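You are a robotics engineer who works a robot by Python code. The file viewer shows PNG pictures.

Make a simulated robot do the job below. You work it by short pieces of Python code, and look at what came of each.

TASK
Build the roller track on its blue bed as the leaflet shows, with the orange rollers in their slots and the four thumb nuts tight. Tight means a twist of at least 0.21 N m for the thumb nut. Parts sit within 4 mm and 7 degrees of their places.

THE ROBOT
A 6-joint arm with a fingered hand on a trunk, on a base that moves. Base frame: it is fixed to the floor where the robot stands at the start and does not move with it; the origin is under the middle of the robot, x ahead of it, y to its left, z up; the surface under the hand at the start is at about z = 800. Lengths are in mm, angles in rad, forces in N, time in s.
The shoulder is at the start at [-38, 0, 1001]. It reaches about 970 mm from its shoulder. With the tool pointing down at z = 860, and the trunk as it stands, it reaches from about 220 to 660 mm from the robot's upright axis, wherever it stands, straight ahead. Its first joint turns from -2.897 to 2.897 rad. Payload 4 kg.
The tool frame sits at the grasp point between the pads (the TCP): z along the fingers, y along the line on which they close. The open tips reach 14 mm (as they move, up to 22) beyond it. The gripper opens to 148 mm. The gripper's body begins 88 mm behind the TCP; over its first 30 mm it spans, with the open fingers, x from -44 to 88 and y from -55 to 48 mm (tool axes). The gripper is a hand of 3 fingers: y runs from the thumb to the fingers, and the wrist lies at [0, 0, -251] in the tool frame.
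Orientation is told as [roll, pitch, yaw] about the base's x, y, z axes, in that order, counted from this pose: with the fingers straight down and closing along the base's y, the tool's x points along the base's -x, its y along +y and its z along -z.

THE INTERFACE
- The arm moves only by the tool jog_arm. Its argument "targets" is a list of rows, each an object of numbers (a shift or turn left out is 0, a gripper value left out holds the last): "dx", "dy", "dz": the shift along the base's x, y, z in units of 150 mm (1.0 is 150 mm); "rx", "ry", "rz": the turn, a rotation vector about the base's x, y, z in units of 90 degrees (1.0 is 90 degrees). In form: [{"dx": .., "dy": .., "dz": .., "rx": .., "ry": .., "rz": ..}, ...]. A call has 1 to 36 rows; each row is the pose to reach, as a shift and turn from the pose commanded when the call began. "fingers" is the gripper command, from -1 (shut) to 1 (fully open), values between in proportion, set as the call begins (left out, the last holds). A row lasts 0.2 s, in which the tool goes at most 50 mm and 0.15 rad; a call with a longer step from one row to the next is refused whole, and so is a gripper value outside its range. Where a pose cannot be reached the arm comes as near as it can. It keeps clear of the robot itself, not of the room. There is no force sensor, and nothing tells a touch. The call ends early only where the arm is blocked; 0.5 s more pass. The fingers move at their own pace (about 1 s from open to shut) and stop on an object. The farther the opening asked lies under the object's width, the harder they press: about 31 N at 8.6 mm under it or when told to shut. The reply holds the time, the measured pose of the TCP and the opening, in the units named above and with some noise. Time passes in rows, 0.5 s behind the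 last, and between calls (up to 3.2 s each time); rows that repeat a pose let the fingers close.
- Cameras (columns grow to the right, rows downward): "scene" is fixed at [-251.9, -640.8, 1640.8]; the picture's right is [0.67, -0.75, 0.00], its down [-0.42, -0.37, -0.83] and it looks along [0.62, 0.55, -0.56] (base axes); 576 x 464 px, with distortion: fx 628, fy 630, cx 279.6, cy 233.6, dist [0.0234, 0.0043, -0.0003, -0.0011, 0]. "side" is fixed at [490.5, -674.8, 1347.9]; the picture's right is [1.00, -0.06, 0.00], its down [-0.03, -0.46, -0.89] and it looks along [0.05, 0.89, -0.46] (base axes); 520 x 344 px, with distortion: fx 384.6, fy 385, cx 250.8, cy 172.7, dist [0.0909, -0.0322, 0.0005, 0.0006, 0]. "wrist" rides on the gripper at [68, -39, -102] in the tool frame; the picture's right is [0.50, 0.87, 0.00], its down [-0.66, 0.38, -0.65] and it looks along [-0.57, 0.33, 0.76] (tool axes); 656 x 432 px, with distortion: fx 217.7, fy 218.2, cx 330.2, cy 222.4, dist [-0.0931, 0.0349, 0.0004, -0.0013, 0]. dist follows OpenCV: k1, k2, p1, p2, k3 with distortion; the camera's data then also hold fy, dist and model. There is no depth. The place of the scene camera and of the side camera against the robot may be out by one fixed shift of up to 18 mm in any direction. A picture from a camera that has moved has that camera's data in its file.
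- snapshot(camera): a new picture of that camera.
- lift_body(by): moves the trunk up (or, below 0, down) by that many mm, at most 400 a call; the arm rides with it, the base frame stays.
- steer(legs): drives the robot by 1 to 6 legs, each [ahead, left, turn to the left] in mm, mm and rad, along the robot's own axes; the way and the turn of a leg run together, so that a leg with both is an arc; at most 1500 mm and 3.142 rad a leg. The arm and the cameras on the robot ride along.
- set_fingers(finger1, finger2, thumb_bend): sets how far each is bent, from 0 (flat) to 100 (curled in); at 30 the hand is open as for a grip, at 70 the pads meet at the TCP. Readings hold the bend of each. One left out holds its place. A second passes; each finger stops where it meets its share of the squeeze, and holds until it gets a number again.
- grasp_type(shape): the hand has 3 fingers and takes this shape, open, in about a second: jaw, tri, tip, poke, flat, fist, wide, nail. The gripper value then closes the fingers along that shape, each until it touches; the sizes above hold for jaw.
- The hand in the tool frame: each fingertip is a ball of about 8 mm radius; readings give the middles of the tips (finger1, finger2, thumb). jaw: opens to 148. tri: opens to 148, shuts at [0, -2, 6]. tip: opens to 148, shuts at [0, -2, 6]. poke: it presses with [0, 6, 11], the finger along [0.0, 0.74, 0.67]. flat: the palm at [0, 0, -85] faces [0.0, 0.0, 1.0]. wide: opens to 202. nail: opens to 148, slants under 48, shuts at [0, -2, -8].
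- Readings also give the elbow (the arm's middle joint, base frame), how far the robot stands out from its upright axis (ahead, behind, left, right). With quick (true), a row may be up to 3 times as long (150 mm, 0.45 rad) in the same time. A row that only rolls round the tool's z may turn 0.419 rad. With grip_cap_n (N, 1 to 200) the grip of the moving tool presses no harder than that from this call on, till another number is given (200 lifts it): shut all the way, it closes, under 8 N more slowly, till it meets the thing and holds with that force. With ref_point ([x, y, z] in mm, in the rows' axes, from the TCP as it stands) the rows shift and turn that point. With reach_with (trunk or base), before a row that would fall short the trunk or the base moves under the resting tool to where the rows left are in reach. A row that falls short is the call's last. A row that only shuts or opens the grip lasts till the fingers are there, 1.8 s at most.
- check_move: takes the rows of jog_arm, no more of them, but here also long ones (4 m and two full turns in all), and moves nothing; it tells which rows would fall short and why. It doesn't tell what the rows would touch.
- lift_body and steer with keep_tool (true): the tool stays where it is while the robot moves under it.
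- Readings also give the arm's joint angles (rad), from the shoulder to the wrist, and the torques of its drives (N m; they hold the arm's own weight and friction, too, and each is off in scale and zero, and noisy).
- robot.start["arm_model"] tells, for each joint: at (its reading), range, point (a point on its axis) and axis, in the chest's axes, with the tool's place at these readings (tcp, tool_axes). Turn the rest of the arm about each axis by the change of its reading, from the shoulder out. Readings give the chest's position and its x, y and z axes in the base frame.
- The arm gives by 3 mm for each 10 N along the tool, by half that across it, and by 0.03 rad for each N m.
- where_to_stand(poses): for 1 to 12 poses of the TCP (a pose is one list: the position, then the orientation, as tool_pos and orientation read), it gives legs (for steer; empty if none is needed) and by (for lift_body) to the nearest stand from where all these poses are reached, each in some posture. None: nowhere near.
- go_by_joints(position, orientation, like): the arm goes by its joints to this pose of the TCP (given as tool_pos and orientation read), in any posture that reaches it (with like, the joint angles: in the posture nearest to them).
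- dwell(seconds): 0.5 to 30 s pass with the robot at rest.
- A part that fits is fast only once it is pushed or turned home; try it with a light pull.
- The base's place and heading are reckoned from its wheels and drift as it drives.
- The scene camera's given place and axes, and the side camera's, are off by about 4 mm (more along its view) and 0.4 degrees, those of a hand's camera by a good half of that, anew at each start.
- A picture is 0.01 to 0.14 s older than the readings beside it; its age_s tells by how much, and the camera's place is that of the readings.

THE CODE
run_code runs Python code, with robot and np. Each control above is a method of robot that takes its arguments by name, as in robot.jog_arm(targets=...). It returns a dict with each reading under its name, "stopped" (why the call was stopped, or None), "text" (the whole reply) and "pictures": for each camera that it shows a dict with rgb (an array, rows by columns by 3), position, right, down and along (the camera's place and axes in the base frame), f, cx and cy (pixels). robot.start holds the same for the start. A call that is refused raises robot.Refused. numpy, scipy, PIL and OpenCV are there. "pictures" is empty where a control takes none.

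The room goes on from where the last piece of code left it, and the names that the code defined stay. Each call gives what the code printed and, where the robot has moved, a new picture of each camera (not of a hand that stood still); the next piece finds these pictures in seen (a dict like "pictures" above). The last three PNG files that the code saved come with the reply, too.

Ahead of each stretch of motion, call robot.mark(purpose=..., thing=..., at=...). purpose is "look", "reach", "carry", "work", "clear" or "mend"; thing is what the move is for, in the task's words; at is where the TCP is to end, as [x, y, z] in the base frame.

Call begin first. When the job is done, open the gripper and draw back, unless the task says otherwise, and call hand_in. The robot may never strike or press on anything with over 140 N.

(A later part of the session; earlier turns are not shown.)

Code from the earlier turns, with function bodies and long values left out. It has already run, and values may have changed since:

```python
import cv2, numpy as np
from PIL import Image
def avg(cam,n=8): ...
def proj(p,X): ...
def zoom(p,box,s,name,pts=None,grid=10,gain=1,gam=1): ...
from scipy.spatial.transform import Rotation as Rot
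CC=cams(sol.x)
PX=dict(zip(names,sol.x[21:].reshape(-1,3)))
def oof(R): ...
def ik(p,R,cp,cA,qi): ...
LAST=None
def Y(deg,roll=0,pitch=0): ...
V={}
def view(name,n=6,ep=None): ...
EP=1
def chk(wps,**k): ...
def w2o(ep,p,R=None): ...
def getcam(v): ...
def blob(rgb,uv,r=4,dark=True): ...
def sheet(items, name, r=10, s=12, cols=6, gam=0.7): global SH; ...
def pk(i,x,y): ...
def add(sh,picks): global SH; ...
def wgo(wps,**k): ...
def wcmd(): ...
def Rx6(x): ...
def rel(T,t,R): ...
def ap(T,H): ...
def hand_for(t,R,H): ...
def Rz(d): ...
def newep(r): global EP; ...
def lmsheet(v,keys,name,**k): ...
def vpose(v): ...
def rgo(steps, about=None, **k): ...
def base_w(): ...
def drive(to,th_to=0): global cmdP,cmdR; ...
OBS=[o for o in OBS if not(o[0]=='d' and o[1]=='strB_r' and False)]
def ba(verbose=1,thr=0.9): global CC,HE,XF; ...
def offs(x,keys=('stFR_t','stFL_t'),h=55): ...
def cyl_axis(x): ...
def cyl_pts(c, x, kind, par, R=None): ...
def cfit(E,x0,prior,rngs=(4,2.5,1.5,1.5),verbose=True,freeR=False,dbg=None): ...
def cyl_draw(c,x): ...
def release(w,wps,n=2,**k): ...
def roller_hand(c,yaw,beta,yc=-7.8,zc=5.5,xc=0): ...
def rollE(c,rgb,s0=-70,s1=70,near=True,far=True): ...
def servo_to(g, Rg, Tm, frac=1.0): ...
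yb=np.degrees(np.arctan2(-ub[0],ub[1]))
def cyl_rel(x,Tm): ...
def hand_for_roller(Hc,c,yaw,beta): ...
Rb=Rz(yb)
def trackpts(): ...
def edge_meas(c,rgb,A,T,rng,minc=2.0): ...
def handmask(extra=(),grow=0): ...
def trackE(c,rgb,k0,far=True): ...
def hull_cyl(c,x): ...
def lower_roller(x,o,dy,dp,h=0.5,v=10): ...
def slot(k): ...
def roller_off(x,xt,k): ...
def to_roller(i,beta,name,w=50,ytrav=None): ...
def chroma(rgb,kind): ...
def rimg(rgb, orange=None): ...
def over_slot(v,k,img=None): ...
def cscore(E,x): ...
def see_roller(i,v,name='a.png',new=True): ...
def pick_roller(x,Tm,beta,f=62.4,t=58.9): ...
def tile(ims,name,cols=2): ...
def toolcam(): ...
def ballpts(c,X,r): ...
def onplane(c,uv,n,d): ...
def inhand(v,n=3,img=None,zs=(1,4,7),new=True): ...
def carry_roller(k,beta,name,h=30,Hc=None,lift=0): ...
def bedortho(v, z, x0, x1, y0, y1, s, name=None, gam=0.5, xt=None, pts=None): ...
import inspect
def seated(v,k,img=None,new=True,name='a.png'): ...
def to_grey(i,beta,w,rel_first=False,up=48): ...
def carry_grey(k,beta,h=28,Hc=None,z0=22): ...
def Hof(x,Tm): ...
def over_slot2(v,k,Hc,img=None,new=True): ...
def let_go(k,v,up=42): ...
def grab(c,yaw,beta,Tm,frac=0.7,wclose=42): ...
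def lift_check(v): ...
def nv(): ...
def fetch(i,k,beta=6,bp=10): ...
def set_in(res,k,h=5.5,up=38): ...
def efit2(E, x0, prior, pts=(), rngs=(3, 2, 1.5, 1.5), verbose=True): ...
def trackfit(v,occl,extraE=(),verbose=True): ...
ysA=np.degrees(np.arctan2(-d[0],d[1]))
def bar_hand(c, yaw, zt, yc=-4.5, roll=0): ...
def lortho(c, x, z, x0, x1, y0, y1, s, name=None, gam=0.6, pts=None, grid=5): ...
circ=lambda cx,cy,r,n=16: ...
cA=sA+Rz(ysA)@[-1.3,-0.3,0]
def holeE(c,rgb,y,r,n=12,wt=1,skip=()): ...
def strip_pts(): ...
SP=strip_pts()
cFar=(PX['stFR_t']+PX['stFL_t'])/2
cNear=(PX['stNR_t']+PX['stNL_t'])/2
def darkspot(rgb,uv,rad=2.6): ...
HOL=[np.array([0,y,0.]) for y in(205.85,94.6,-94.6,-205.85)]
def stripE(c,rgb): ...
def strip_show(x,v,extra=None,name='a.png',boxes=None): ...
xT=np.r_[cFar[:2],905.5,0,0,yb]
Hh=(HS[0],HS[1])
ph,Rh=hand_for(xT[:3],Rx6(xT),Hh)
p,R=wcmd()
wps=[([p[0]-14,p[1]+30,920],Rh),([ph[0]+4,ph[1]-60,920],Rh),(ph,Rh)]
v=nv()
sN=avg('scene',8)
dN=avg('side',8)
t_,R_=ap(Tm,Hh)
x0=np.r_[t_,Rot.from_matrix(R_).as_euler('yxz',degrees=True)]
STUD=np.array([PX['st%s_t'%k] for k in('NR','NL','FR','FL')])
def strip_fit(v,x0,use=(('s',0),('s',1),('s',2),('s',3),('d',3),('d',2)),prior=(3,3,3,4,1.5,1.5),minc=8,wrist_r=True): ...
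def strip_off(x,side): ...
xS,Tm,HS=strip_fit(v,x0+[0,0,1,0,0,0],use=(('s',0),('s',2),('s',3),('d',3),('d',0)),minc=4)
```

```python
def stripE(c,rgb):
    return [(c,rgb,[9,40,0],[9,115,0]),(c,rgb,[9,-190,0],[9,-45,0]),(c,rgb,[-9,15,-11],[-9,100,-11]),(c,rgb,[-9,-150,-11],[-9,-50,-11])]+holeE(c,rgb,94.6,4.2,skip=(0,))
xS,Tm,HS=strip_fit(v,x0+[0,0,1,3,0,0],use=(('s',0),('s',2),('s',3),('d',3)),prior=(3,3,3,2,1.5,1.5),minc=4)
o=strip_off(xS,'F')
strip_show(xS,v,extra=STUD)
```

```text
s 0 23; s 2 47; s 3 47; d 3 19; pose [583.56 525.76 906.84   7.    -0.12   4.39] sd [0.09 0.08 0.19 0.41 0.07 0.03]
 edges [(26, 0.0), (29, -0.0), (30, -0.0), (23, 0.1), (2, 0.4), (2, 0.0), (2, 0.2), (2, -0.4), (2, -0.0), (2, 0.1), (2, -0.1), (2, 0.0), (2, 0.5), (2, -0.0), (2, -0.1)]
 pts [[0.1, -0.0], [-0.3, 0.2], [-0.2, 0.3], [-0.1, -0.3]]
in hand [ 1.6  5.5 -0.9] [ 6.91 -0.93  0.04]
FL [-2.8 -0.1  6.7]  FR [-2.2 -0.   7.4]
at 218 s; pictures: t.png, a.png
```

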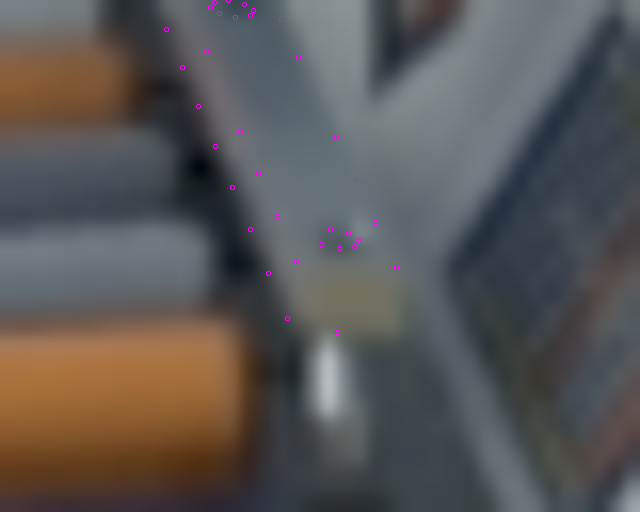

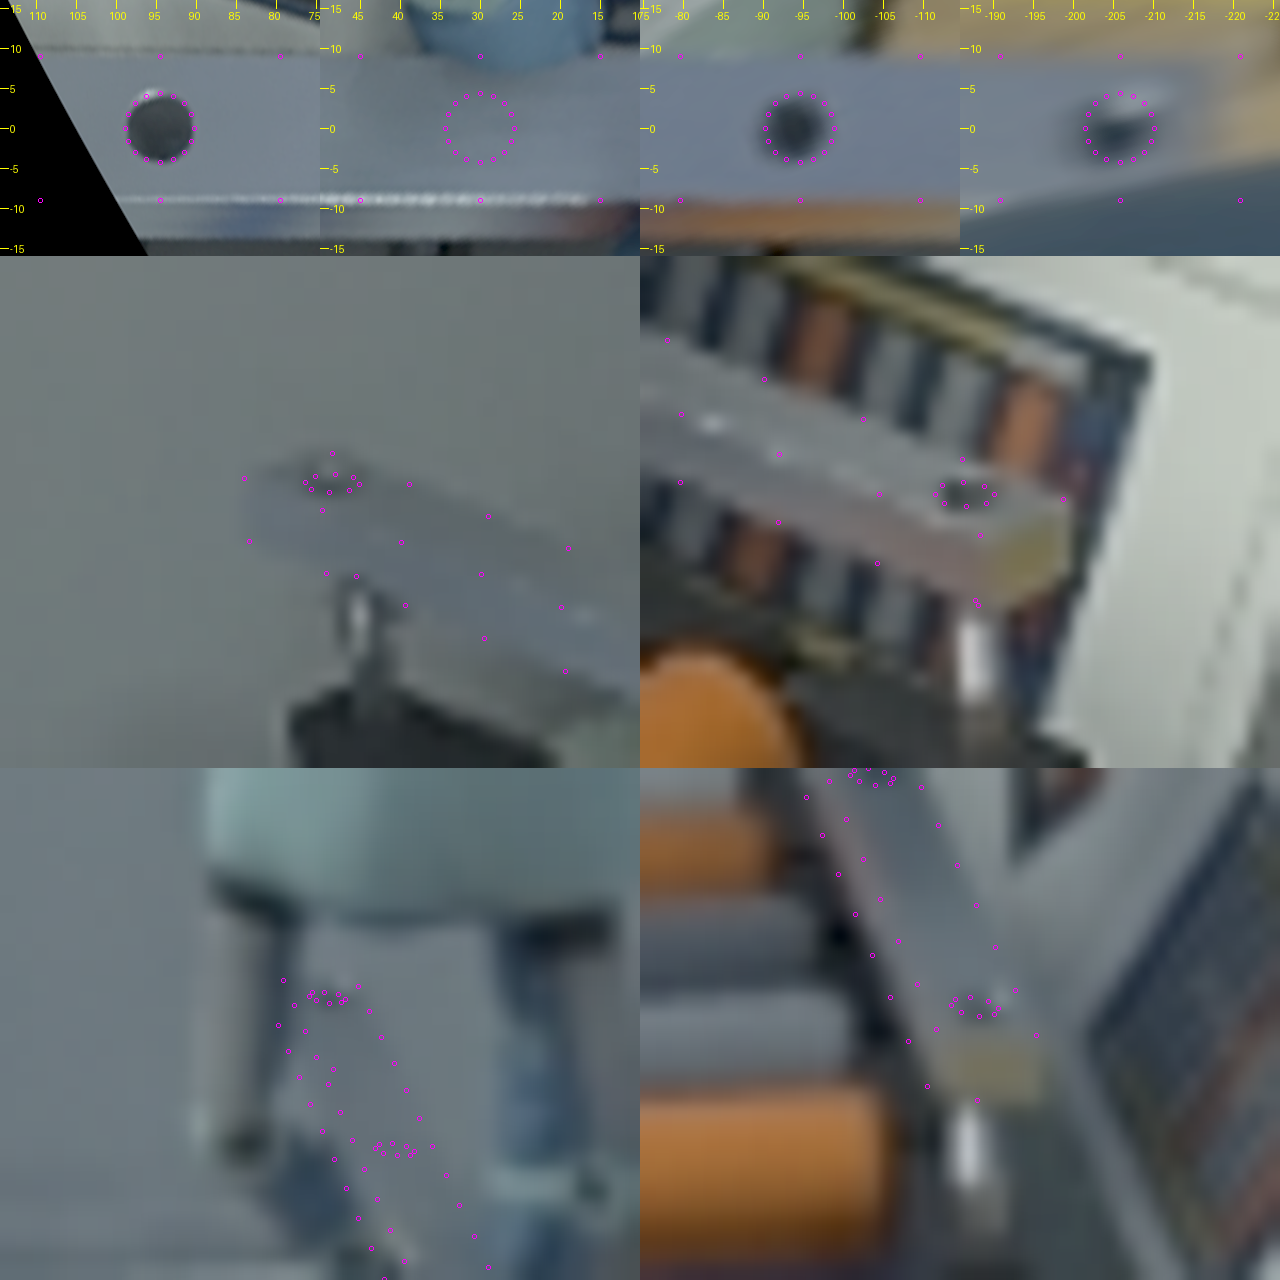

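```python
TH=11.7
def stripE(c,rgb):
    return [(c,rgb,[9,40,0],[9,115,0]),(c,rgb,[9,-190,0],[9,-45,0]),(c,rgb,[-9.1,15,-TH],[-9.1,100,-TH]),(c,rgb,[-9.1,-150,-TH],[-9.1,-50,-TH])]+holeE(c,rgb,94.6,4.2,skip=(0,))
def strip_off(x,side):
    o=[]
    for h,k in((0,side+'L'),(3,side+'R')):
        q=Rx6(x)@(HOL[h]+[0,0,-TH])+x[:3]; o.append(Rb.T@(q-PX['st%s_t'%k])); print(k,np.round(o[-1],1),end='  ')
    print(); return np.array(o)
def strip_again(HS,use,side,name='a.png'):
    global v,sN,dN
    v=nv(); view(v,4); sN=avg('scene',8); dN=avg('side',8)
    t_,R_=ap(vpose(v),HS); x0=np.r_[t_,Rot.from_matrix(R_).as_euler('yxz',degrees=True)]; print('pred',np.round(x0,2))
    xS,Tm,H=strip_fit(v,x0,use=use,prior=(2,2,2,2,1,1),minc=4); o=strip_off(xS,side); strip_show(xS,v,extra=STUD,name=name); return xS,H,o
robot.mark(purpose='carry',thing='metal strip',at=[cFar[0]-5,cFar[1]-2,876])
r=rgo([(Rb@[0.7,0,-3.5],Rb@[0.1,-4.5,-0.05])],about=xS[:3],v=8,w=0.04)
xS,HS,o=strip_again(HS,(('s',0),('s',2),('s',3),('d',3)),'F')
bedortho(v,0,55,105,20,130,9,'b.png',pts=[(81.2,y) for y in np.arange(20,130,5)]+[(90.2,47*(k-4.5)+s) for k in(5,6,7) for s in(-7,7)])
```

```text
t 218.7 stopped: None | pos [571.7, 521.9, 902.1] ori [0.072, 0.019, -1.487] w 19.7 
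  tips [[22.5, 19.3, 7.0], [-21.6, 19.1, 7.3], [-0.4, -7.8, 6.8]] bend [59.0, 59.0, 70.0] 
  q [-0.41, 0.689, 0.0, 1.658, -0.075, 0.628, 0.387] tq [-1.77, -19.17, -1.17, -5.66, -0.21, -0.3, 0.19] 
  base [72.1, 296.7, 0.008] chest [27.7, 297.6, 1156.0] [0.995, 0.0038, -0.0993] travel [-300.0, 17.0] out [547.0, 260.0, 334.0, 260.0]
  err [-2.5 -1.  -0.4] [ 0.02  0.26 -0.  ] rows 4
pred [583.7  525.04 903.58   2.82   0.14   4.42]
s 0 32; s 2 50; s 3 54; d 3 25; pose [583.88 525.22 903.1    0.33   0.06   4.42] sd [0.1  0.08 0.17 0.38 0.06 0.04]
 edges [(26, 0.1), (30, -0.0), (30, -0.1), (23, 0.1), (2, 0.5), (2, -0.0), (2, 0.1), (2, -0.4), (2, -0.0), (2, 0.2), (2, 0.0), (2, -0.2), (2, 0.3), (2, -0.2), (2, -0.1)]
 pts [[0.0, 0.3], [-0.1, 0.3], [-0.2, -0.0], [-0.1, 0.1]]
in hand [ 1.8  5.7 -0.5] [ 4.42 -1.02  0.01]
FL [-1.4 -0.7  2.8]  FR [-0.6 -0.6  2.2]
at 219 s; pictures: scene, wrist, side, t.png, a.png, b.png
```

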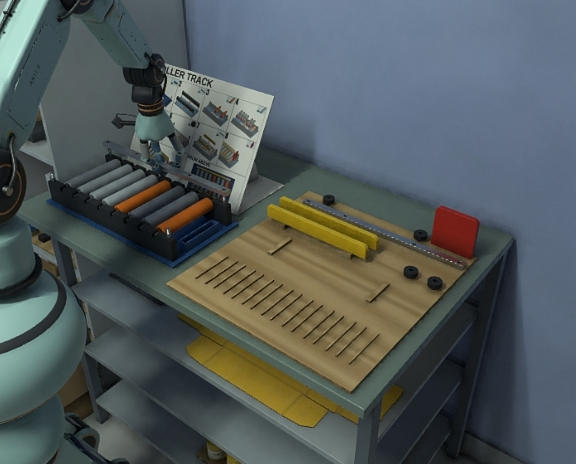

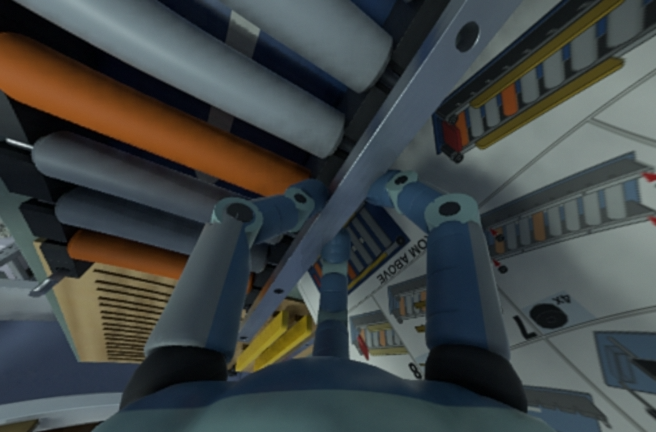

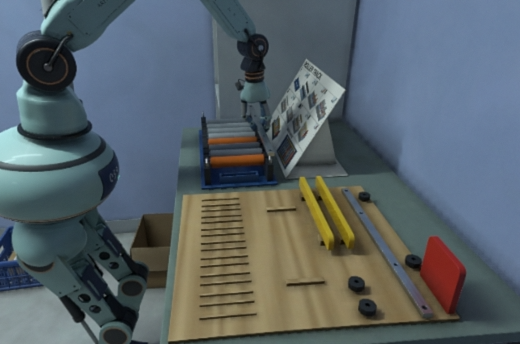

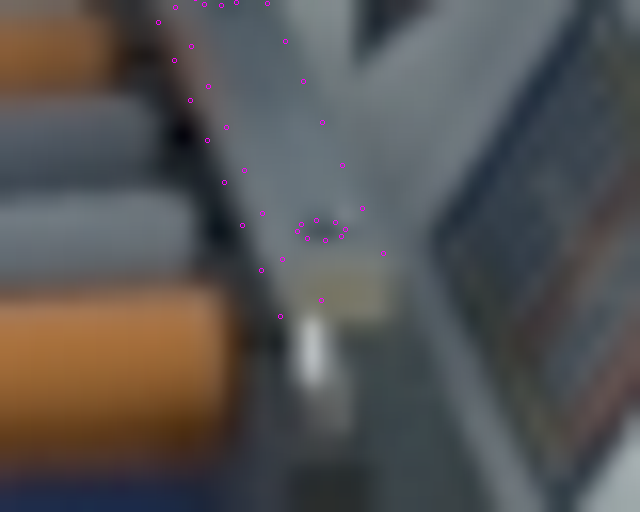

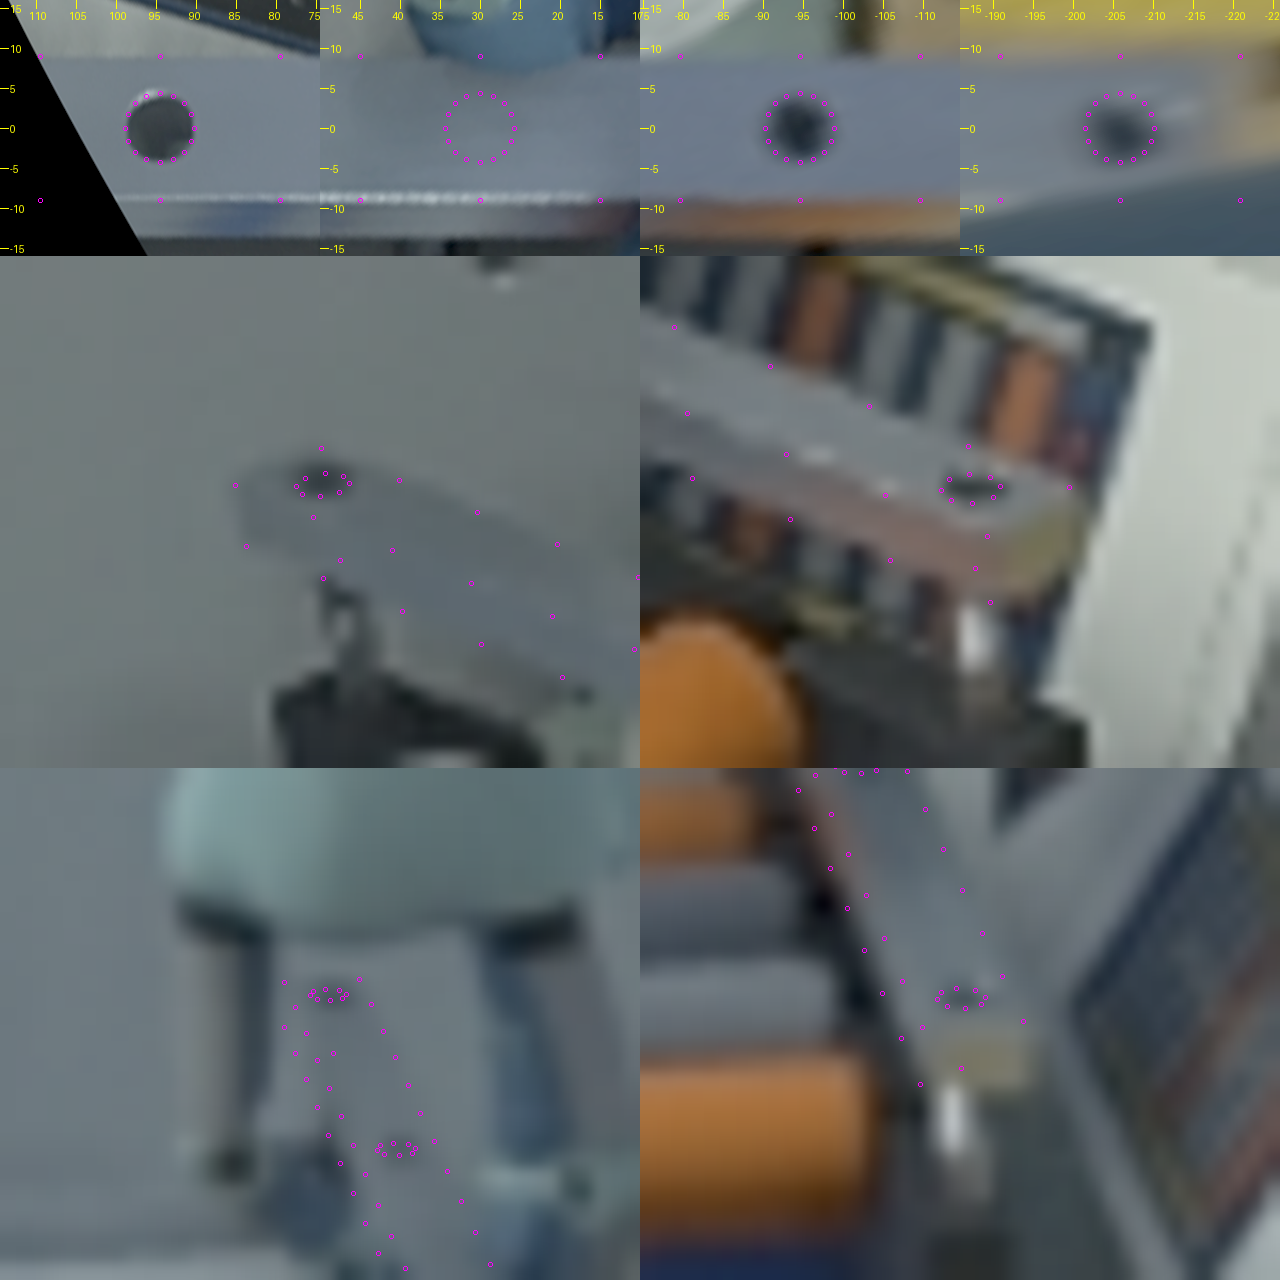

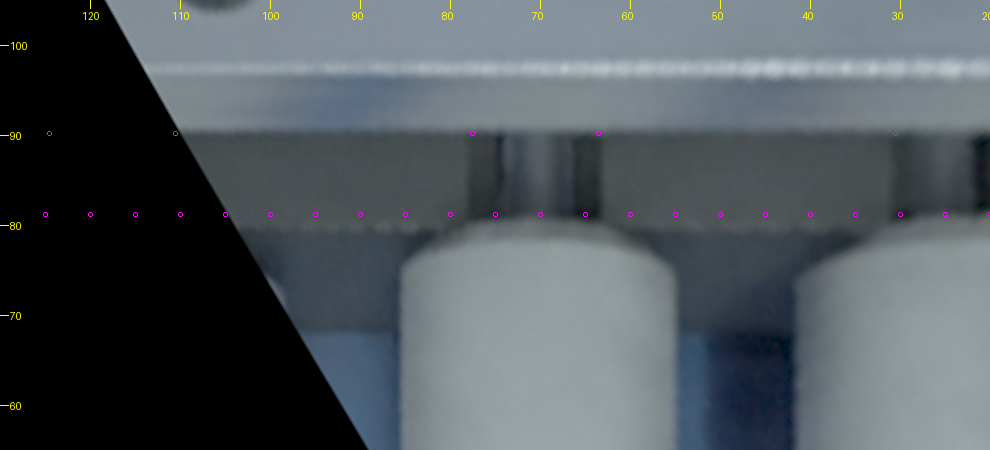

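```python
d=Rb@[0.4,0.5,0]; rv=Rb@[-0.05,0,-0.08]
r=rgo([(d+[0,0,-2],rv),(d+[0,0,-16],rv)],about=xS[:3],v=4,blend=1)
xS,HS,o=strip_again(HS,(('s',0),('s',2),('s',3),('d',3)),'F')
```

```text
t 220.3 stopped: None | pos [573.1, 522.9, 886.1] ori [0.072, 0.019, -1.487] w 19.8 
  tips [[22.5, 19.3, 7.0], [-20.1, 19.7, 7.3], [-0.4, -7.8, 6.8]] bend [59.0, 59.0, 70.0] 
  q [-0.41, 0.724, 0.0, 1.649, -0.08, 0.604, 0.393] tq [-1.43, -20.11, -1.18, -6.04, -0.23, -0.3, 0.16] 
  base [72.1, 296.7, 0.008] chest [27.7, 297.7, 1156.0] [0.995, 0.0038, -0.0994] travel [-300.0, 17.0] out [548.0, 260.0, 334.0, 260.0]
  err [-1.4 -0.6 -0.4] [0.07 0.27 0.08] rows 7
pred [586.02 526.76 886.01   0.28   0.     4.47]
s 0 14; s 2 45; s 3 44; d 3 7; pose [586.1  526.74 886.07   0.84  -0.38   4.36] sd [0.11 0.09 0.19 0.4  0.07 0.04]
 edges [(26, 0.0), (29, 0.1), (30, -0.0), (23, 0.1), (2, 0.7), (2, 0.4), (2, 0.0), (2, -0.2), (2, -0.1), (2, -0.1), (2, -0.3), (2, 0.0), (2, 0.6), (2, 0.3), (2, 0.2)]
 pts [[-1.3, 0.2], [-0.7, 2.0], [-0.6, -0.0], [-0.5, -0.6]]
in hand [ 1.8  5.8 -0.5] [ 4.98 -1.4   0.12]
FL [  1.1   0.6 -15.8]  FR [  1.4   0.7 -13.2]
at 220 s; pictures: scene, wrist, side, t.png, a.png
```

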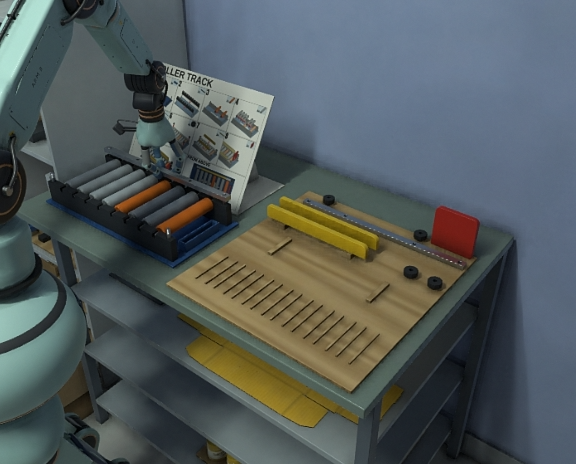

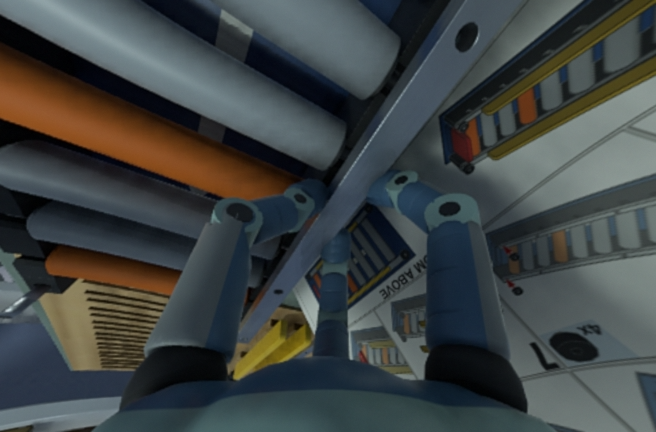

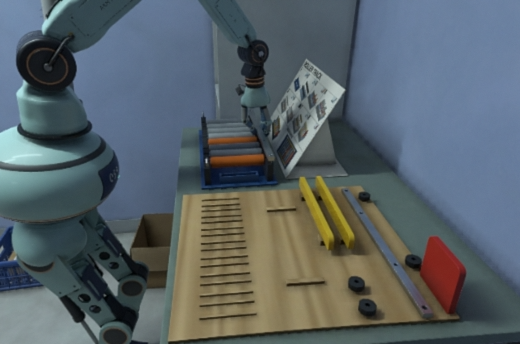

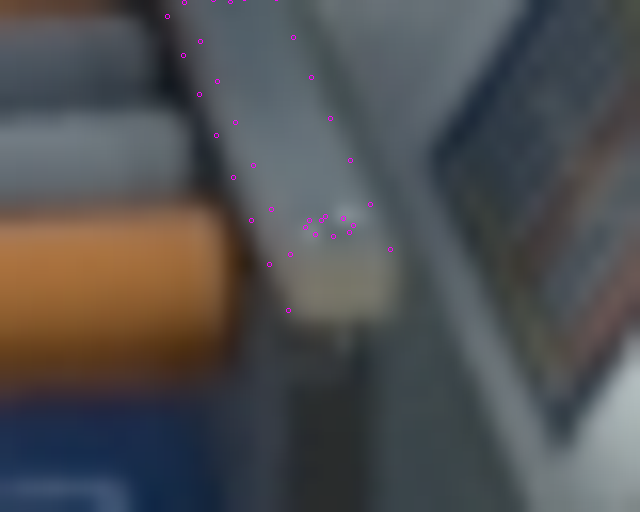

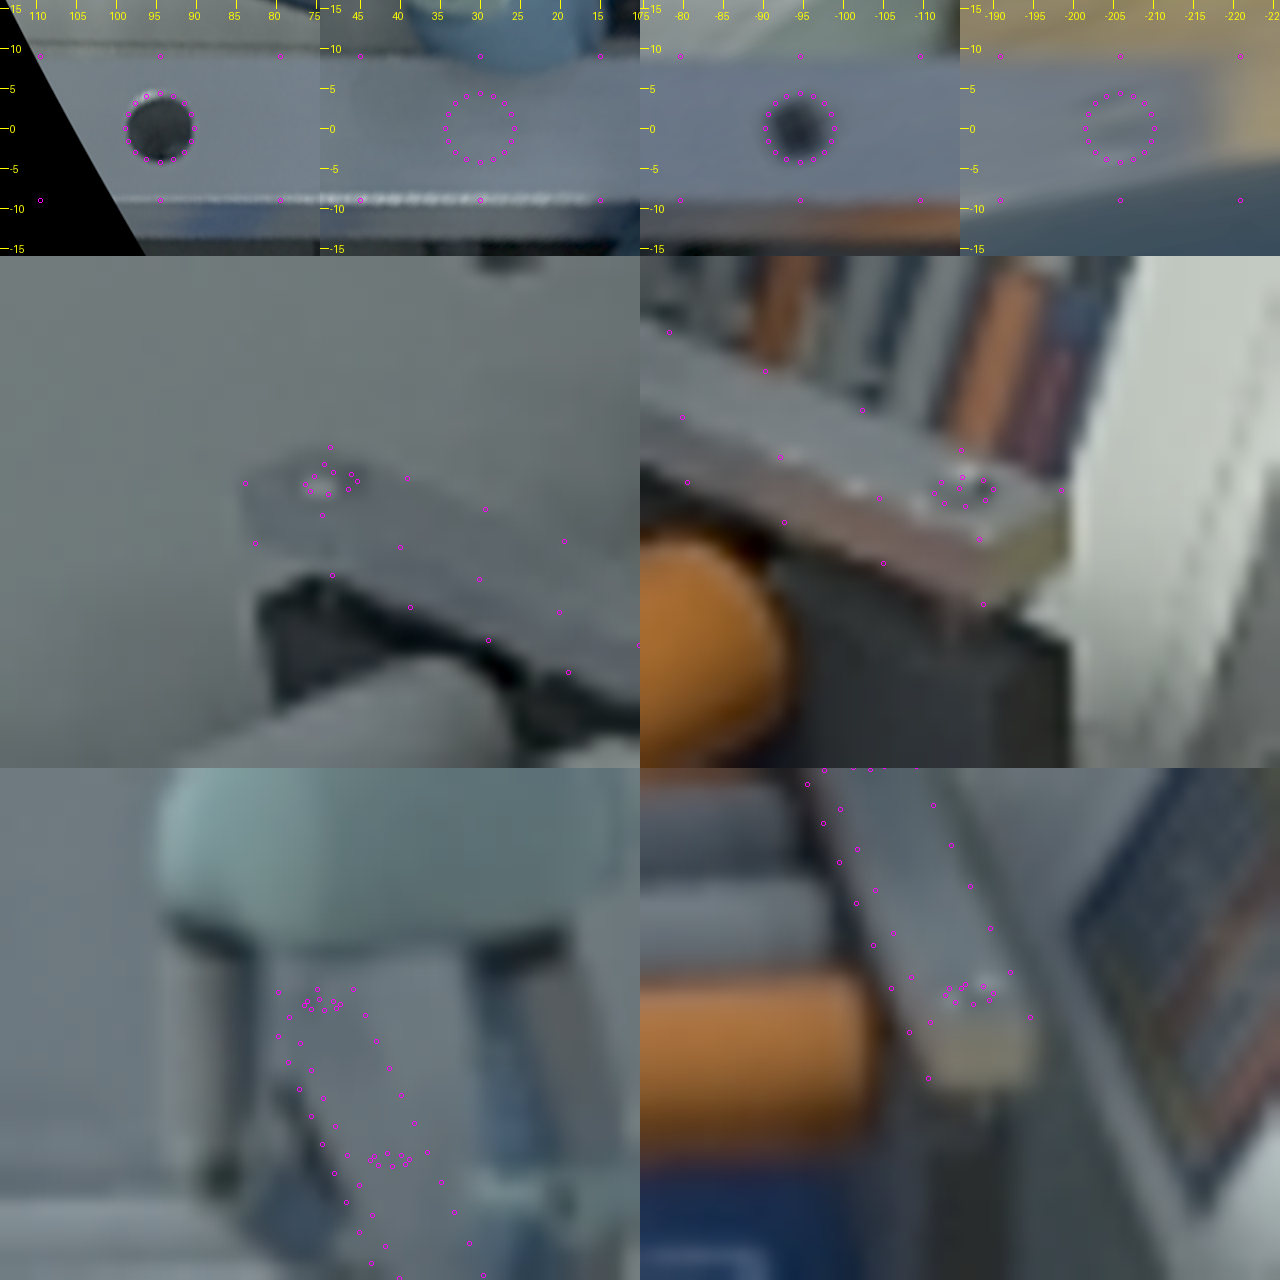

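```python
r=rgo([(Rb@[-0.6,-0.3,-11],[0,0,0])],v=6)
v=nv(); view(v,3); print('strip top z',ap(vpose(v),HS)[0])
p,R=wcmd()
robot.mark(purpose='clear',thing='metal strip',at=list(p+[0,-60,55]))
r=release(68,[(p+[5,0,2],R),(p+[5,0,28],R),(p+[0,-60,55],R)],n=1,v=22,blend=6)
v=nv(); view(v,4); sN=avg('scene',8); dN=avg('side',8)
xA=np.r_[cFar[:2],876,0,0,yb]
strip_show(xA,v,extra=STUD)
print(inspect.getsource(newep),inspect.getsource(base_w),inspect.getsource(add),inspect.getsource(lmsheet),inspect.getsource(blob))
```

```text
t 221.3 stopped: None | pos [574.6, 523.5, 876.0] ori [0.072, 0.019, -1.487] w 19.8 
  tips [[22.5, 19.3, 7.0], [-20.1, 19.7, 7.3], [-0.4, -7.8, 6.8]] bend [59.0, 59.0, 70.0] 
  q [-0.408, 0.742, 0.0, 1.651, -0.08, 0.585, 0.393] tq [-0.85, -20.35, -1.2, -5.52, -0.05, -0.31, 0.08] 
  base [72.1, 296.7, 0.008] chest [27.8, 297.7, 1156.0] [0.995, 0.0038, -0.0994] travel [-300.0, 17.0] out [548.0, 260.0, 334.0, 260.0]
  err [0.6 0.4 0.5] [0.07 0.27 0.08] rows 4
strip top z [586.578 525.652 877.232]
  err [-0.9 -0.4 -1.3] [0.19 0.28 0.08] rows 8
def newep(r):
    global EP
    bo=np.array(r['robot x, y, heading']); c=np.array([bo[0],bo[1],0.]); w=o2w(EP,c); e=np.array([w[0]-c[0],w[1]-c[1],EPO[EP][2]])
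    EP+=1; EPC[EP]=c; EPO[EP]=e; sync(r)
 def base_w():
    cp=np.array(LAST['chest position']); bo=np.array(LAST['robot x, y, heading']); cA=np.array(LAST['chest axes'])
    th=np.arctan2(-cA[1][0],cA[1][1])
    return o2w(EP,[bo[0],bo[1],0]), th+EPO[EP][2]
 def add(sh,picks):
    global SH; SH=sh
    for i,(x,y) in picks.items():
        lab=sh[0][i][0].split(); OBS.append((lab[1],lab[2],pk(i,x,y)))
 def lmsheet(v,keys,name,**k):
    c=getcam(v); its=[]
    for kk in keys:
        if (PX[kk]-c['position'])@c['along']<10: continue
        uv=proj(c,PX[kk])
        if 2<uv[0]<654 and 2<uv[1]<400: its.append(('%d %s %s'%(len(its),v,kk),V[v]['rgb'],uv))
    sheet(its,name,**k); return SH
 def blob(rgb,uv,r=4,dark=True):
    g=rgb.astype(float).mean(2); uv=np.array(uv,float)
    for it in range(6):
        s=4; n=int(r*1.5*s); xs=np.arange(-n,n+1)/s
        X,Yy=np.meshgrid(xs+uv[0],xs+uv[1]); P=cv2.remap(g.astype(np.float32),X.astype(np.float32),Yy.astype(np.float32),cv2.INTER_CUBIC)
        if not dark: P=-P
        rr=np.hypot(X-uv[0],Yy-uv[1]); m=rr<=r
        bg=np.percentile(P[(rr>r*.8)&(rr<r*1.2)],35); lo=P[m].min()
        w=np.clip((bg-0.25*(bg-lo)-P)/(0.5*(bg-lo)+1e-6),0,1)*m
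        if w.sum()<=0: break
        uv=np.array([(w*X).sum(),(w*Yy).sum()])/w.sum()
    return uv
at 225 s; pictures: scene, wrist, side, t.png, a.png
```

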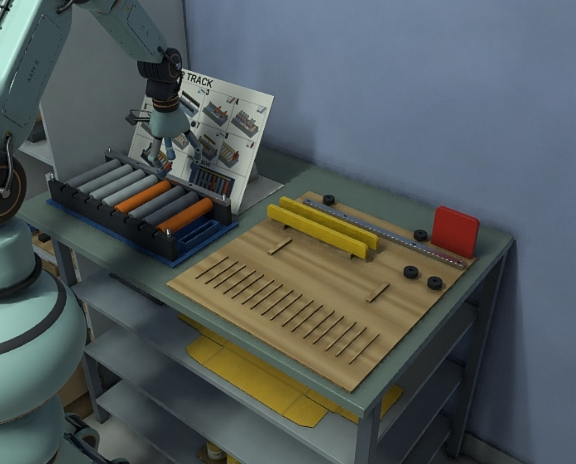

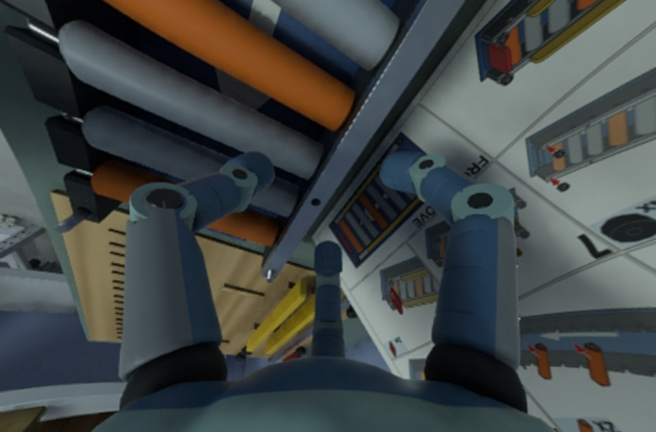

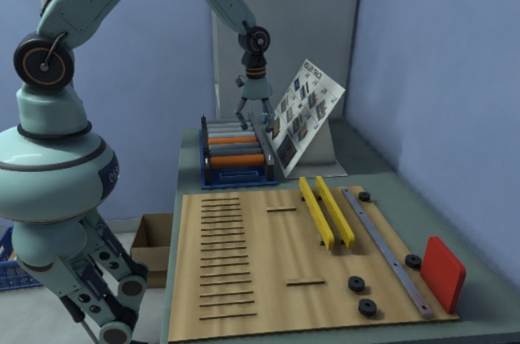

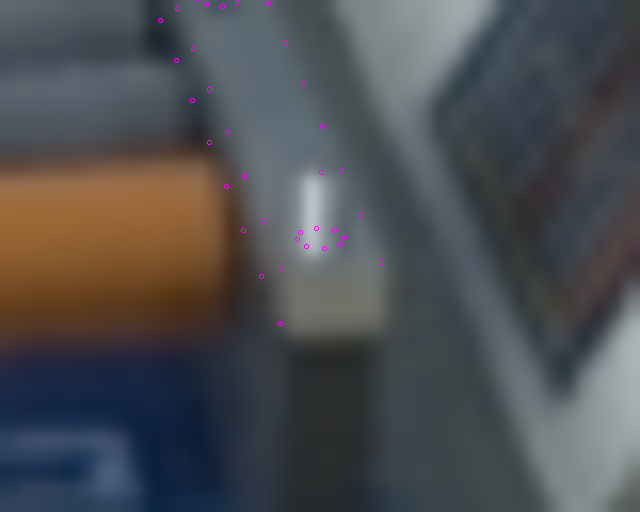

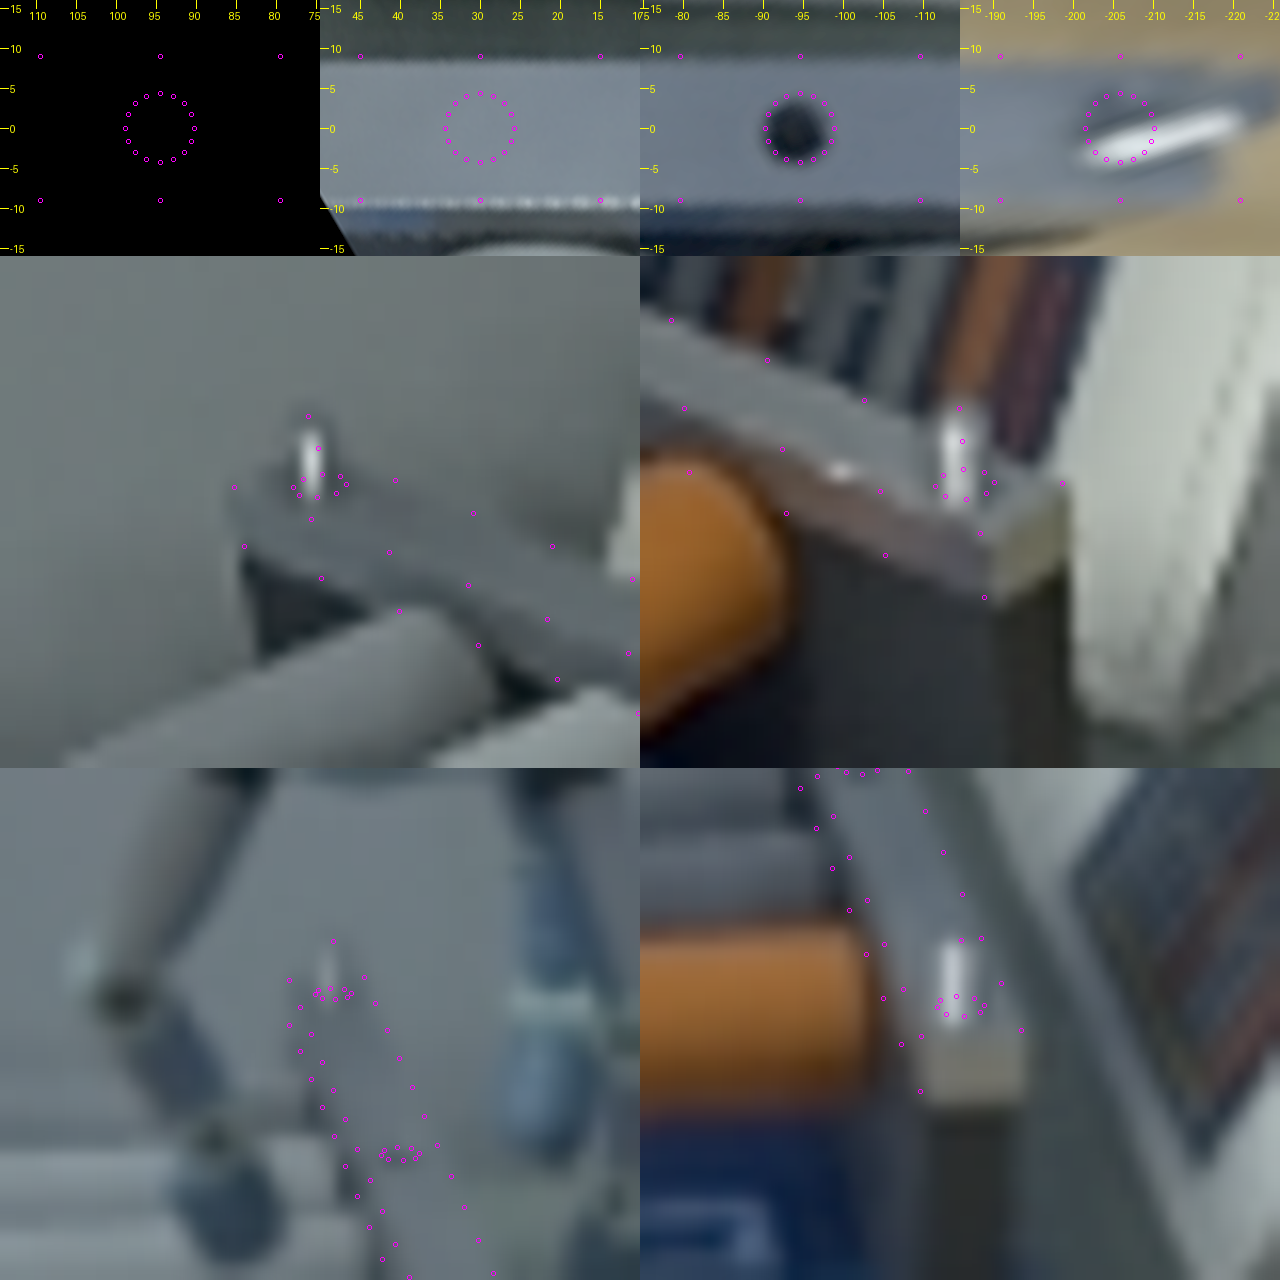

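```python
sB=(PX['strB_r']+PX['strB_l'])/2; d=PX['strB_l']-PX['strB_R']; ysB=np.degrees(np.arctan2(-d[0],d[1])); print(sB,ysB,base_w())
robot.mark(purpose='reach',thing='second metal strip',at=[sB[0]+4.5,sB[1],823])
r=drive([103,0])
v=nv(); view(v,5); print(v,base_w())
SH=lmsheet(v,['nut2','nut3b','nut4','strB_R','strB_r','strB_l','nut1','brd_NR','brd_FR','brd_NL'],'a.png')
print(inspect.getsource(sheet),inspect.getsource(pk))
```

```text
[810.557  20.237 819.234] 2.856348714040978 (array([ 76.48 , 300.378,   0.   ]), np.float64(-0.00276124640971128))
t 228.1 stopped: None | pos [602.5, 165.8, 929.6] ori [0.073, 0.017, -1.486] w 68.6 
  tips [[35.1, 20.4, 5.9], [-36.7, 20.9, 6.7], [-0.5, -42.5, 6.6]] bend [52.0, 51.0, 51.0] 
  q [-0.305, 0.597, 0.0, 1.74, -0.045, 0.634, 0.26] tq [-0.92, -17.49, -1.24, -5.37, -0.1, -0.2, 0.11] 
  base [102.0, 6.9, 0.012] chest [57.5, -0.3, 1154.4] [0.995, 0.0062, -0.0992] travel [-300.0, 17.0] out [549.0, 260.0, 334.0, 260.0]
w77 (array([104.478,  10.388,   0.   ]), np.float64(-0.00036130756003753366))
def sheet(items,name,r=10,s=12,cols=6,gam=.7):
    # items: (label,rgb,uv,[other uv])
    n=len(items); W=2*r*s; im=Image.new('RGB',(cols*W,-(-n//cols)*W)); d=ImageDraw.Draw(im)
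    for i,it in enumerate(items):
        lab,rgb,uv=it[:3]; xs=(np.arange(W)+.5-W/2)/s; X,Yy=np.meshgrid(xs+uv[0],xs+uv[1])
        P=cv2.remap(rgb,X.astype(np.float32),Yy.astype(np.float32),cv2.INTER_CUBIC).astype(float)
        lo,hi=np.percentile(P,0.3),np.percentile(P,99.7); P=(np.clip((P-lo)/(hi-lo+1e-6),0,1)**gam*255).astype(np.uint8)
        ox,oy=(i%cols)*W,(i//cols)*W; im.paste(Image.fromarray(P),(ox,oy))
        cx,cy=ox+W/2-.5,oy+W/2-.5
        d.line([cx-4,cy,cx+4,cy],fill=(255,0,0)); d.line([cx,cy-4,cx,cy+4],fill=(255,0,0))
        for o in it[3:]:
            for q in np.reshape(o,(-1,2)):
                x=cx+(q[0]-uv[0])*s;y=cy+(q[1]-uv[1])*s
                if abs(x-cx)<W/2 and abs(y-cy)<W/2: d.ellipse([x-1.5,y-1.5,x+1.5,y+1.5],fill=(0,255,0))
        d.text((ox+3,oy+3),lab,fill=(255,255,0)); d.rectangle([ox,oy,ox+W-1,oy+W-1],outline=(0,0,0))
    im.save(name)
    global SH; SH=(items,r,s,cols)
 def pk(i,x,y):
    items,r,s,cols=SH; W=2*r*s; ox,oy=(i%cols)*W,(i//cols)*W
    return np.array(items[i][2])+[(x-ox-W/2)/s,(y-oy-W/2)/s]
at 228 s; pictures: scene, wrist, side, a.png
```

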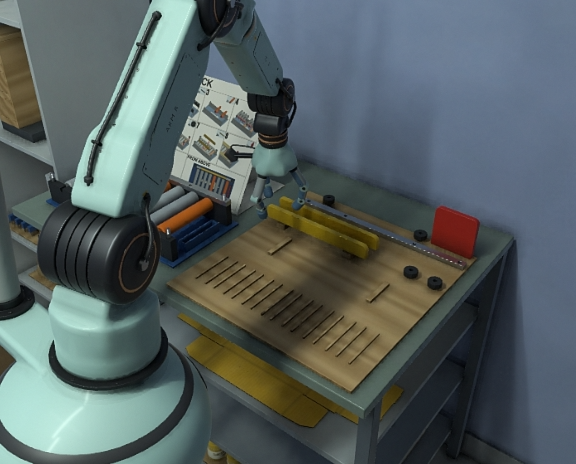

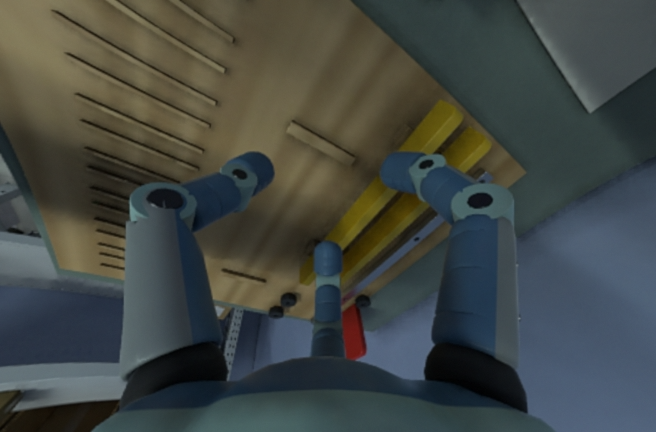

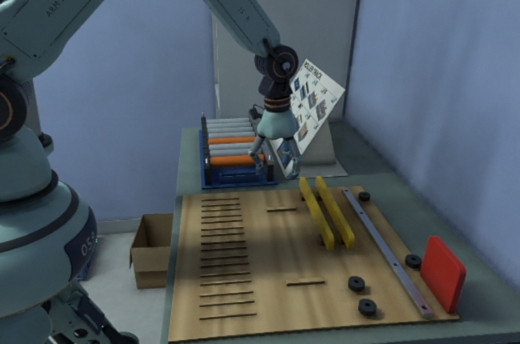

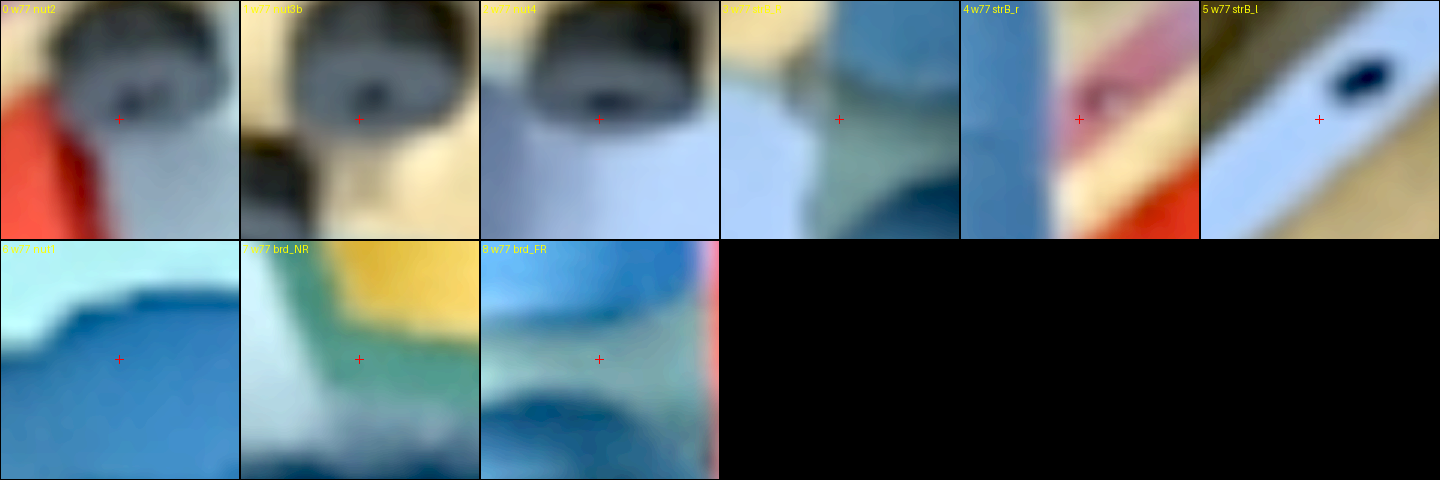

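```python
add(SH,{0:(138,100),1:(372,97),2:(610,101),4:(1104,99),5:(1364,80),7:(340,313)})
SH=lmsheet(v,['brd_FL'],'a.png',r=14,s=14)
ba(0)
SH=lmsheet(v,['nut2','nut3b','nut4','strB_r','strB_l','brd_NR','brd_FL'],'b.png')
```

```text
cost 88.86403708518691 HE [1.365 0.482 0.378] [0.015 0.323 0.105]
EP {1: ([1.3, -4.2], -0.18), 2: ([4.0, 2.1], -0.14), 3: ([2.3, -2.7], -0.35), 4: ([4.4, 3.7], -0.38), 5: ([3.6, -7.0], -0.13)}
  big w0 railB_L [-1.5 -0.3]
  big w0 nut1 [0.  1.2]
  big w1 stNR_t [-1.   0.7]
  big w2 arr_tip [-1.2  0.1]
  big w2 stFR_b [1.1 0.2]
  big w12 arr_near [1.1 0.3]
  big w12 stFL_b [ 1.1 -0.4]
  big w12 stNL_t [-0.1  1.9]
  big s bed_FL [-1.3 -0.2]
  big w23 bed_FR [-1.4  0.4]
at 228 s; pictures: b.png
```

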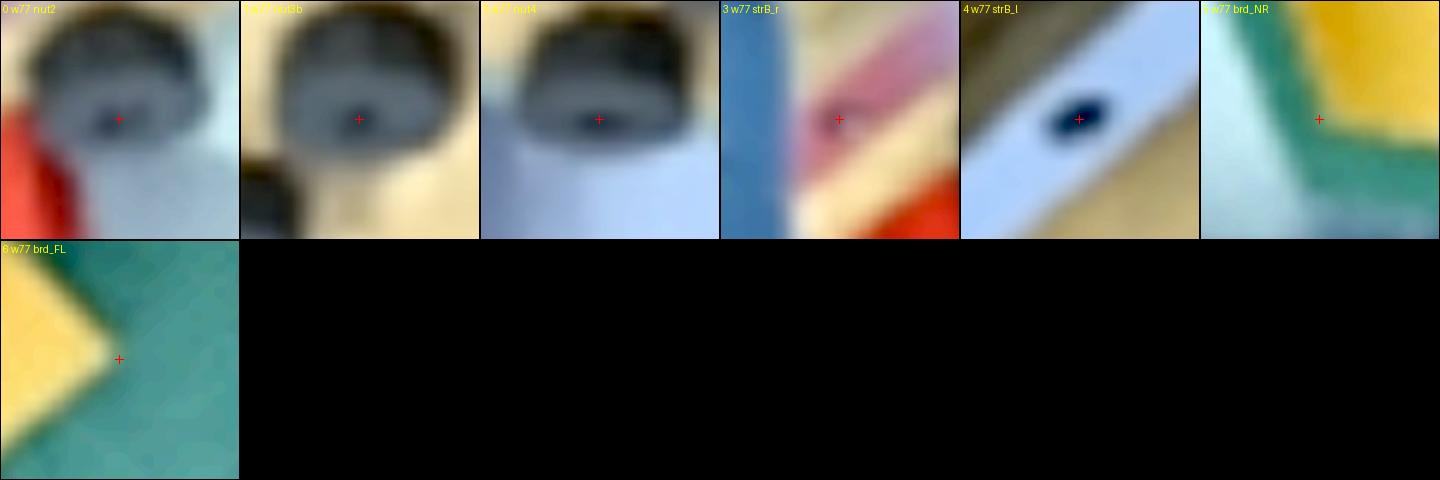

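```python
OBS.append((v,'brd_FL',pk(6,118,355)))
cp=np.array(LAST['chest position']); cA_=np.array(LAST['chest axes']); qn=np.array(LAST['joint angles']); print(qn,cp)
def ikw(p,R,qi=None):
    po,Ro=w2o(EP,p,R); q=np.array(LAST['joint angles']); q=np.delete(q,2) if qi is None else qi
    return ik(po,Ro,np.array(LAST['chest position']),np.array(LAST['chest axes']),q)
for roll in(0,1,2,3,4.5):
    g,Rg=bar_hand(sB,ysB,815.5,yc=-2,roll=roll)
    q,e=ikw(g,Rg); print(roll,np.round(g,1),np.round(q,2),round(e,1),chk([w2o(EP,g+[-30,30,70],Rg),w2o(EP,g+[0,0,36],Rg),w2o(EP,g,Rg)]))
for n in('nut2','nut4','nut3b'):
  for roll in(0,6,8,10,12):
    g,Rg=bar_hand(PX[n],-5,817,yc=0,roll=roll); q,e=ikw(g,Rg); print(n,roll,np.round(q,2),round(e,1))
```

```text
[-0.305  0.597  0.     1.74  -0.045  0.634  0.26 ] [  57.5   -0.3 1154.4]
0 [812.6  20.3 821.5] [-0.03  1.48  0.21 -0.    1.35 -0.01] 1.5 would fall short: row 9 (row 9: the arm is stretched; short by 7.0 mm and 0.0 rad; no clear posture reaches the last pose from here; it does with the base 100.0 mm ahead and 0.0 to the left; it does with the tool turned by [0.017, -0.262, 0.0] rad about the base axes; with reach_with the robot looks for a place from which the rows are in reach)
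1 [812.4  20.3 821.5] [-0.03  1.41  0.36 -0.    1.26 -0.01] 0.0 every row is in reach
2 [812.3  20.3 821.6] [-0.03  1.35  0.48 -0.    1.18 -0.01] 0.0 every row is in reach
3 [812.2  20.3 821.6] [-0.03  1.31  0.56 -0.    1.12 -0.01] 0.0 every row is in reach
4.5 [812.1  20.3 821.6] [-0.03  1.27  0.65 -0.    1.04 -0.01] 0.0 every row is in reach
nut2 0 [0.08 1.48 0.21 0.01 1.24 0.01] 28.3
nut2 6 [0.08 1.48 0.21 0.01 1.2  0.01] 11.7
nut2 8 [0.08 1.48 0.21 0.01 1.19 0.01] 6.2
nut2 10 [0.08 1.48 0.21 0.01 1.17 0.01] 0.7
nut2 12 [0.08 1.35 0.5  0.01 0.99 0.01] 0.0
nut4 0 [ 0.27  1.08  1.07  0.03  0.9  -0.2 ] 0.0
nut4 6 [ 0.28  1.01  1.23  0.07  0.7  -0.24] 0.0
nut4 8 [ 0.28  0.99  1.28  0.09  0.64 -0.26] 0.0
nut4 10 [ 0.29  0.98  1.32  0.11  0.58 -0.28] 0.0
nut4 12 [ 0.29  0.96  1.36  0.14  0.52 -0.31] 0.0
nut3b 0 [ 0.19  1.04  1.16  0.02  0.84 -0.11] 0.0
nut3b 6 [ 0.19  0.98  1.31  0.05  0.65 -0.14] 0.0
nut3b 8 [ 0.19  0.96  1.36  0.06  0.59 -0.15] 0.0
nut3b 10 [ 0.2   0.94  1.4   0.07  0.53 -0.16] 0.0
nut3b 12 [ 0.2   0.93  1.44  0.09  0.47 -0.18] 0.0
at 228 s; pictures: scene, wrist, side
```

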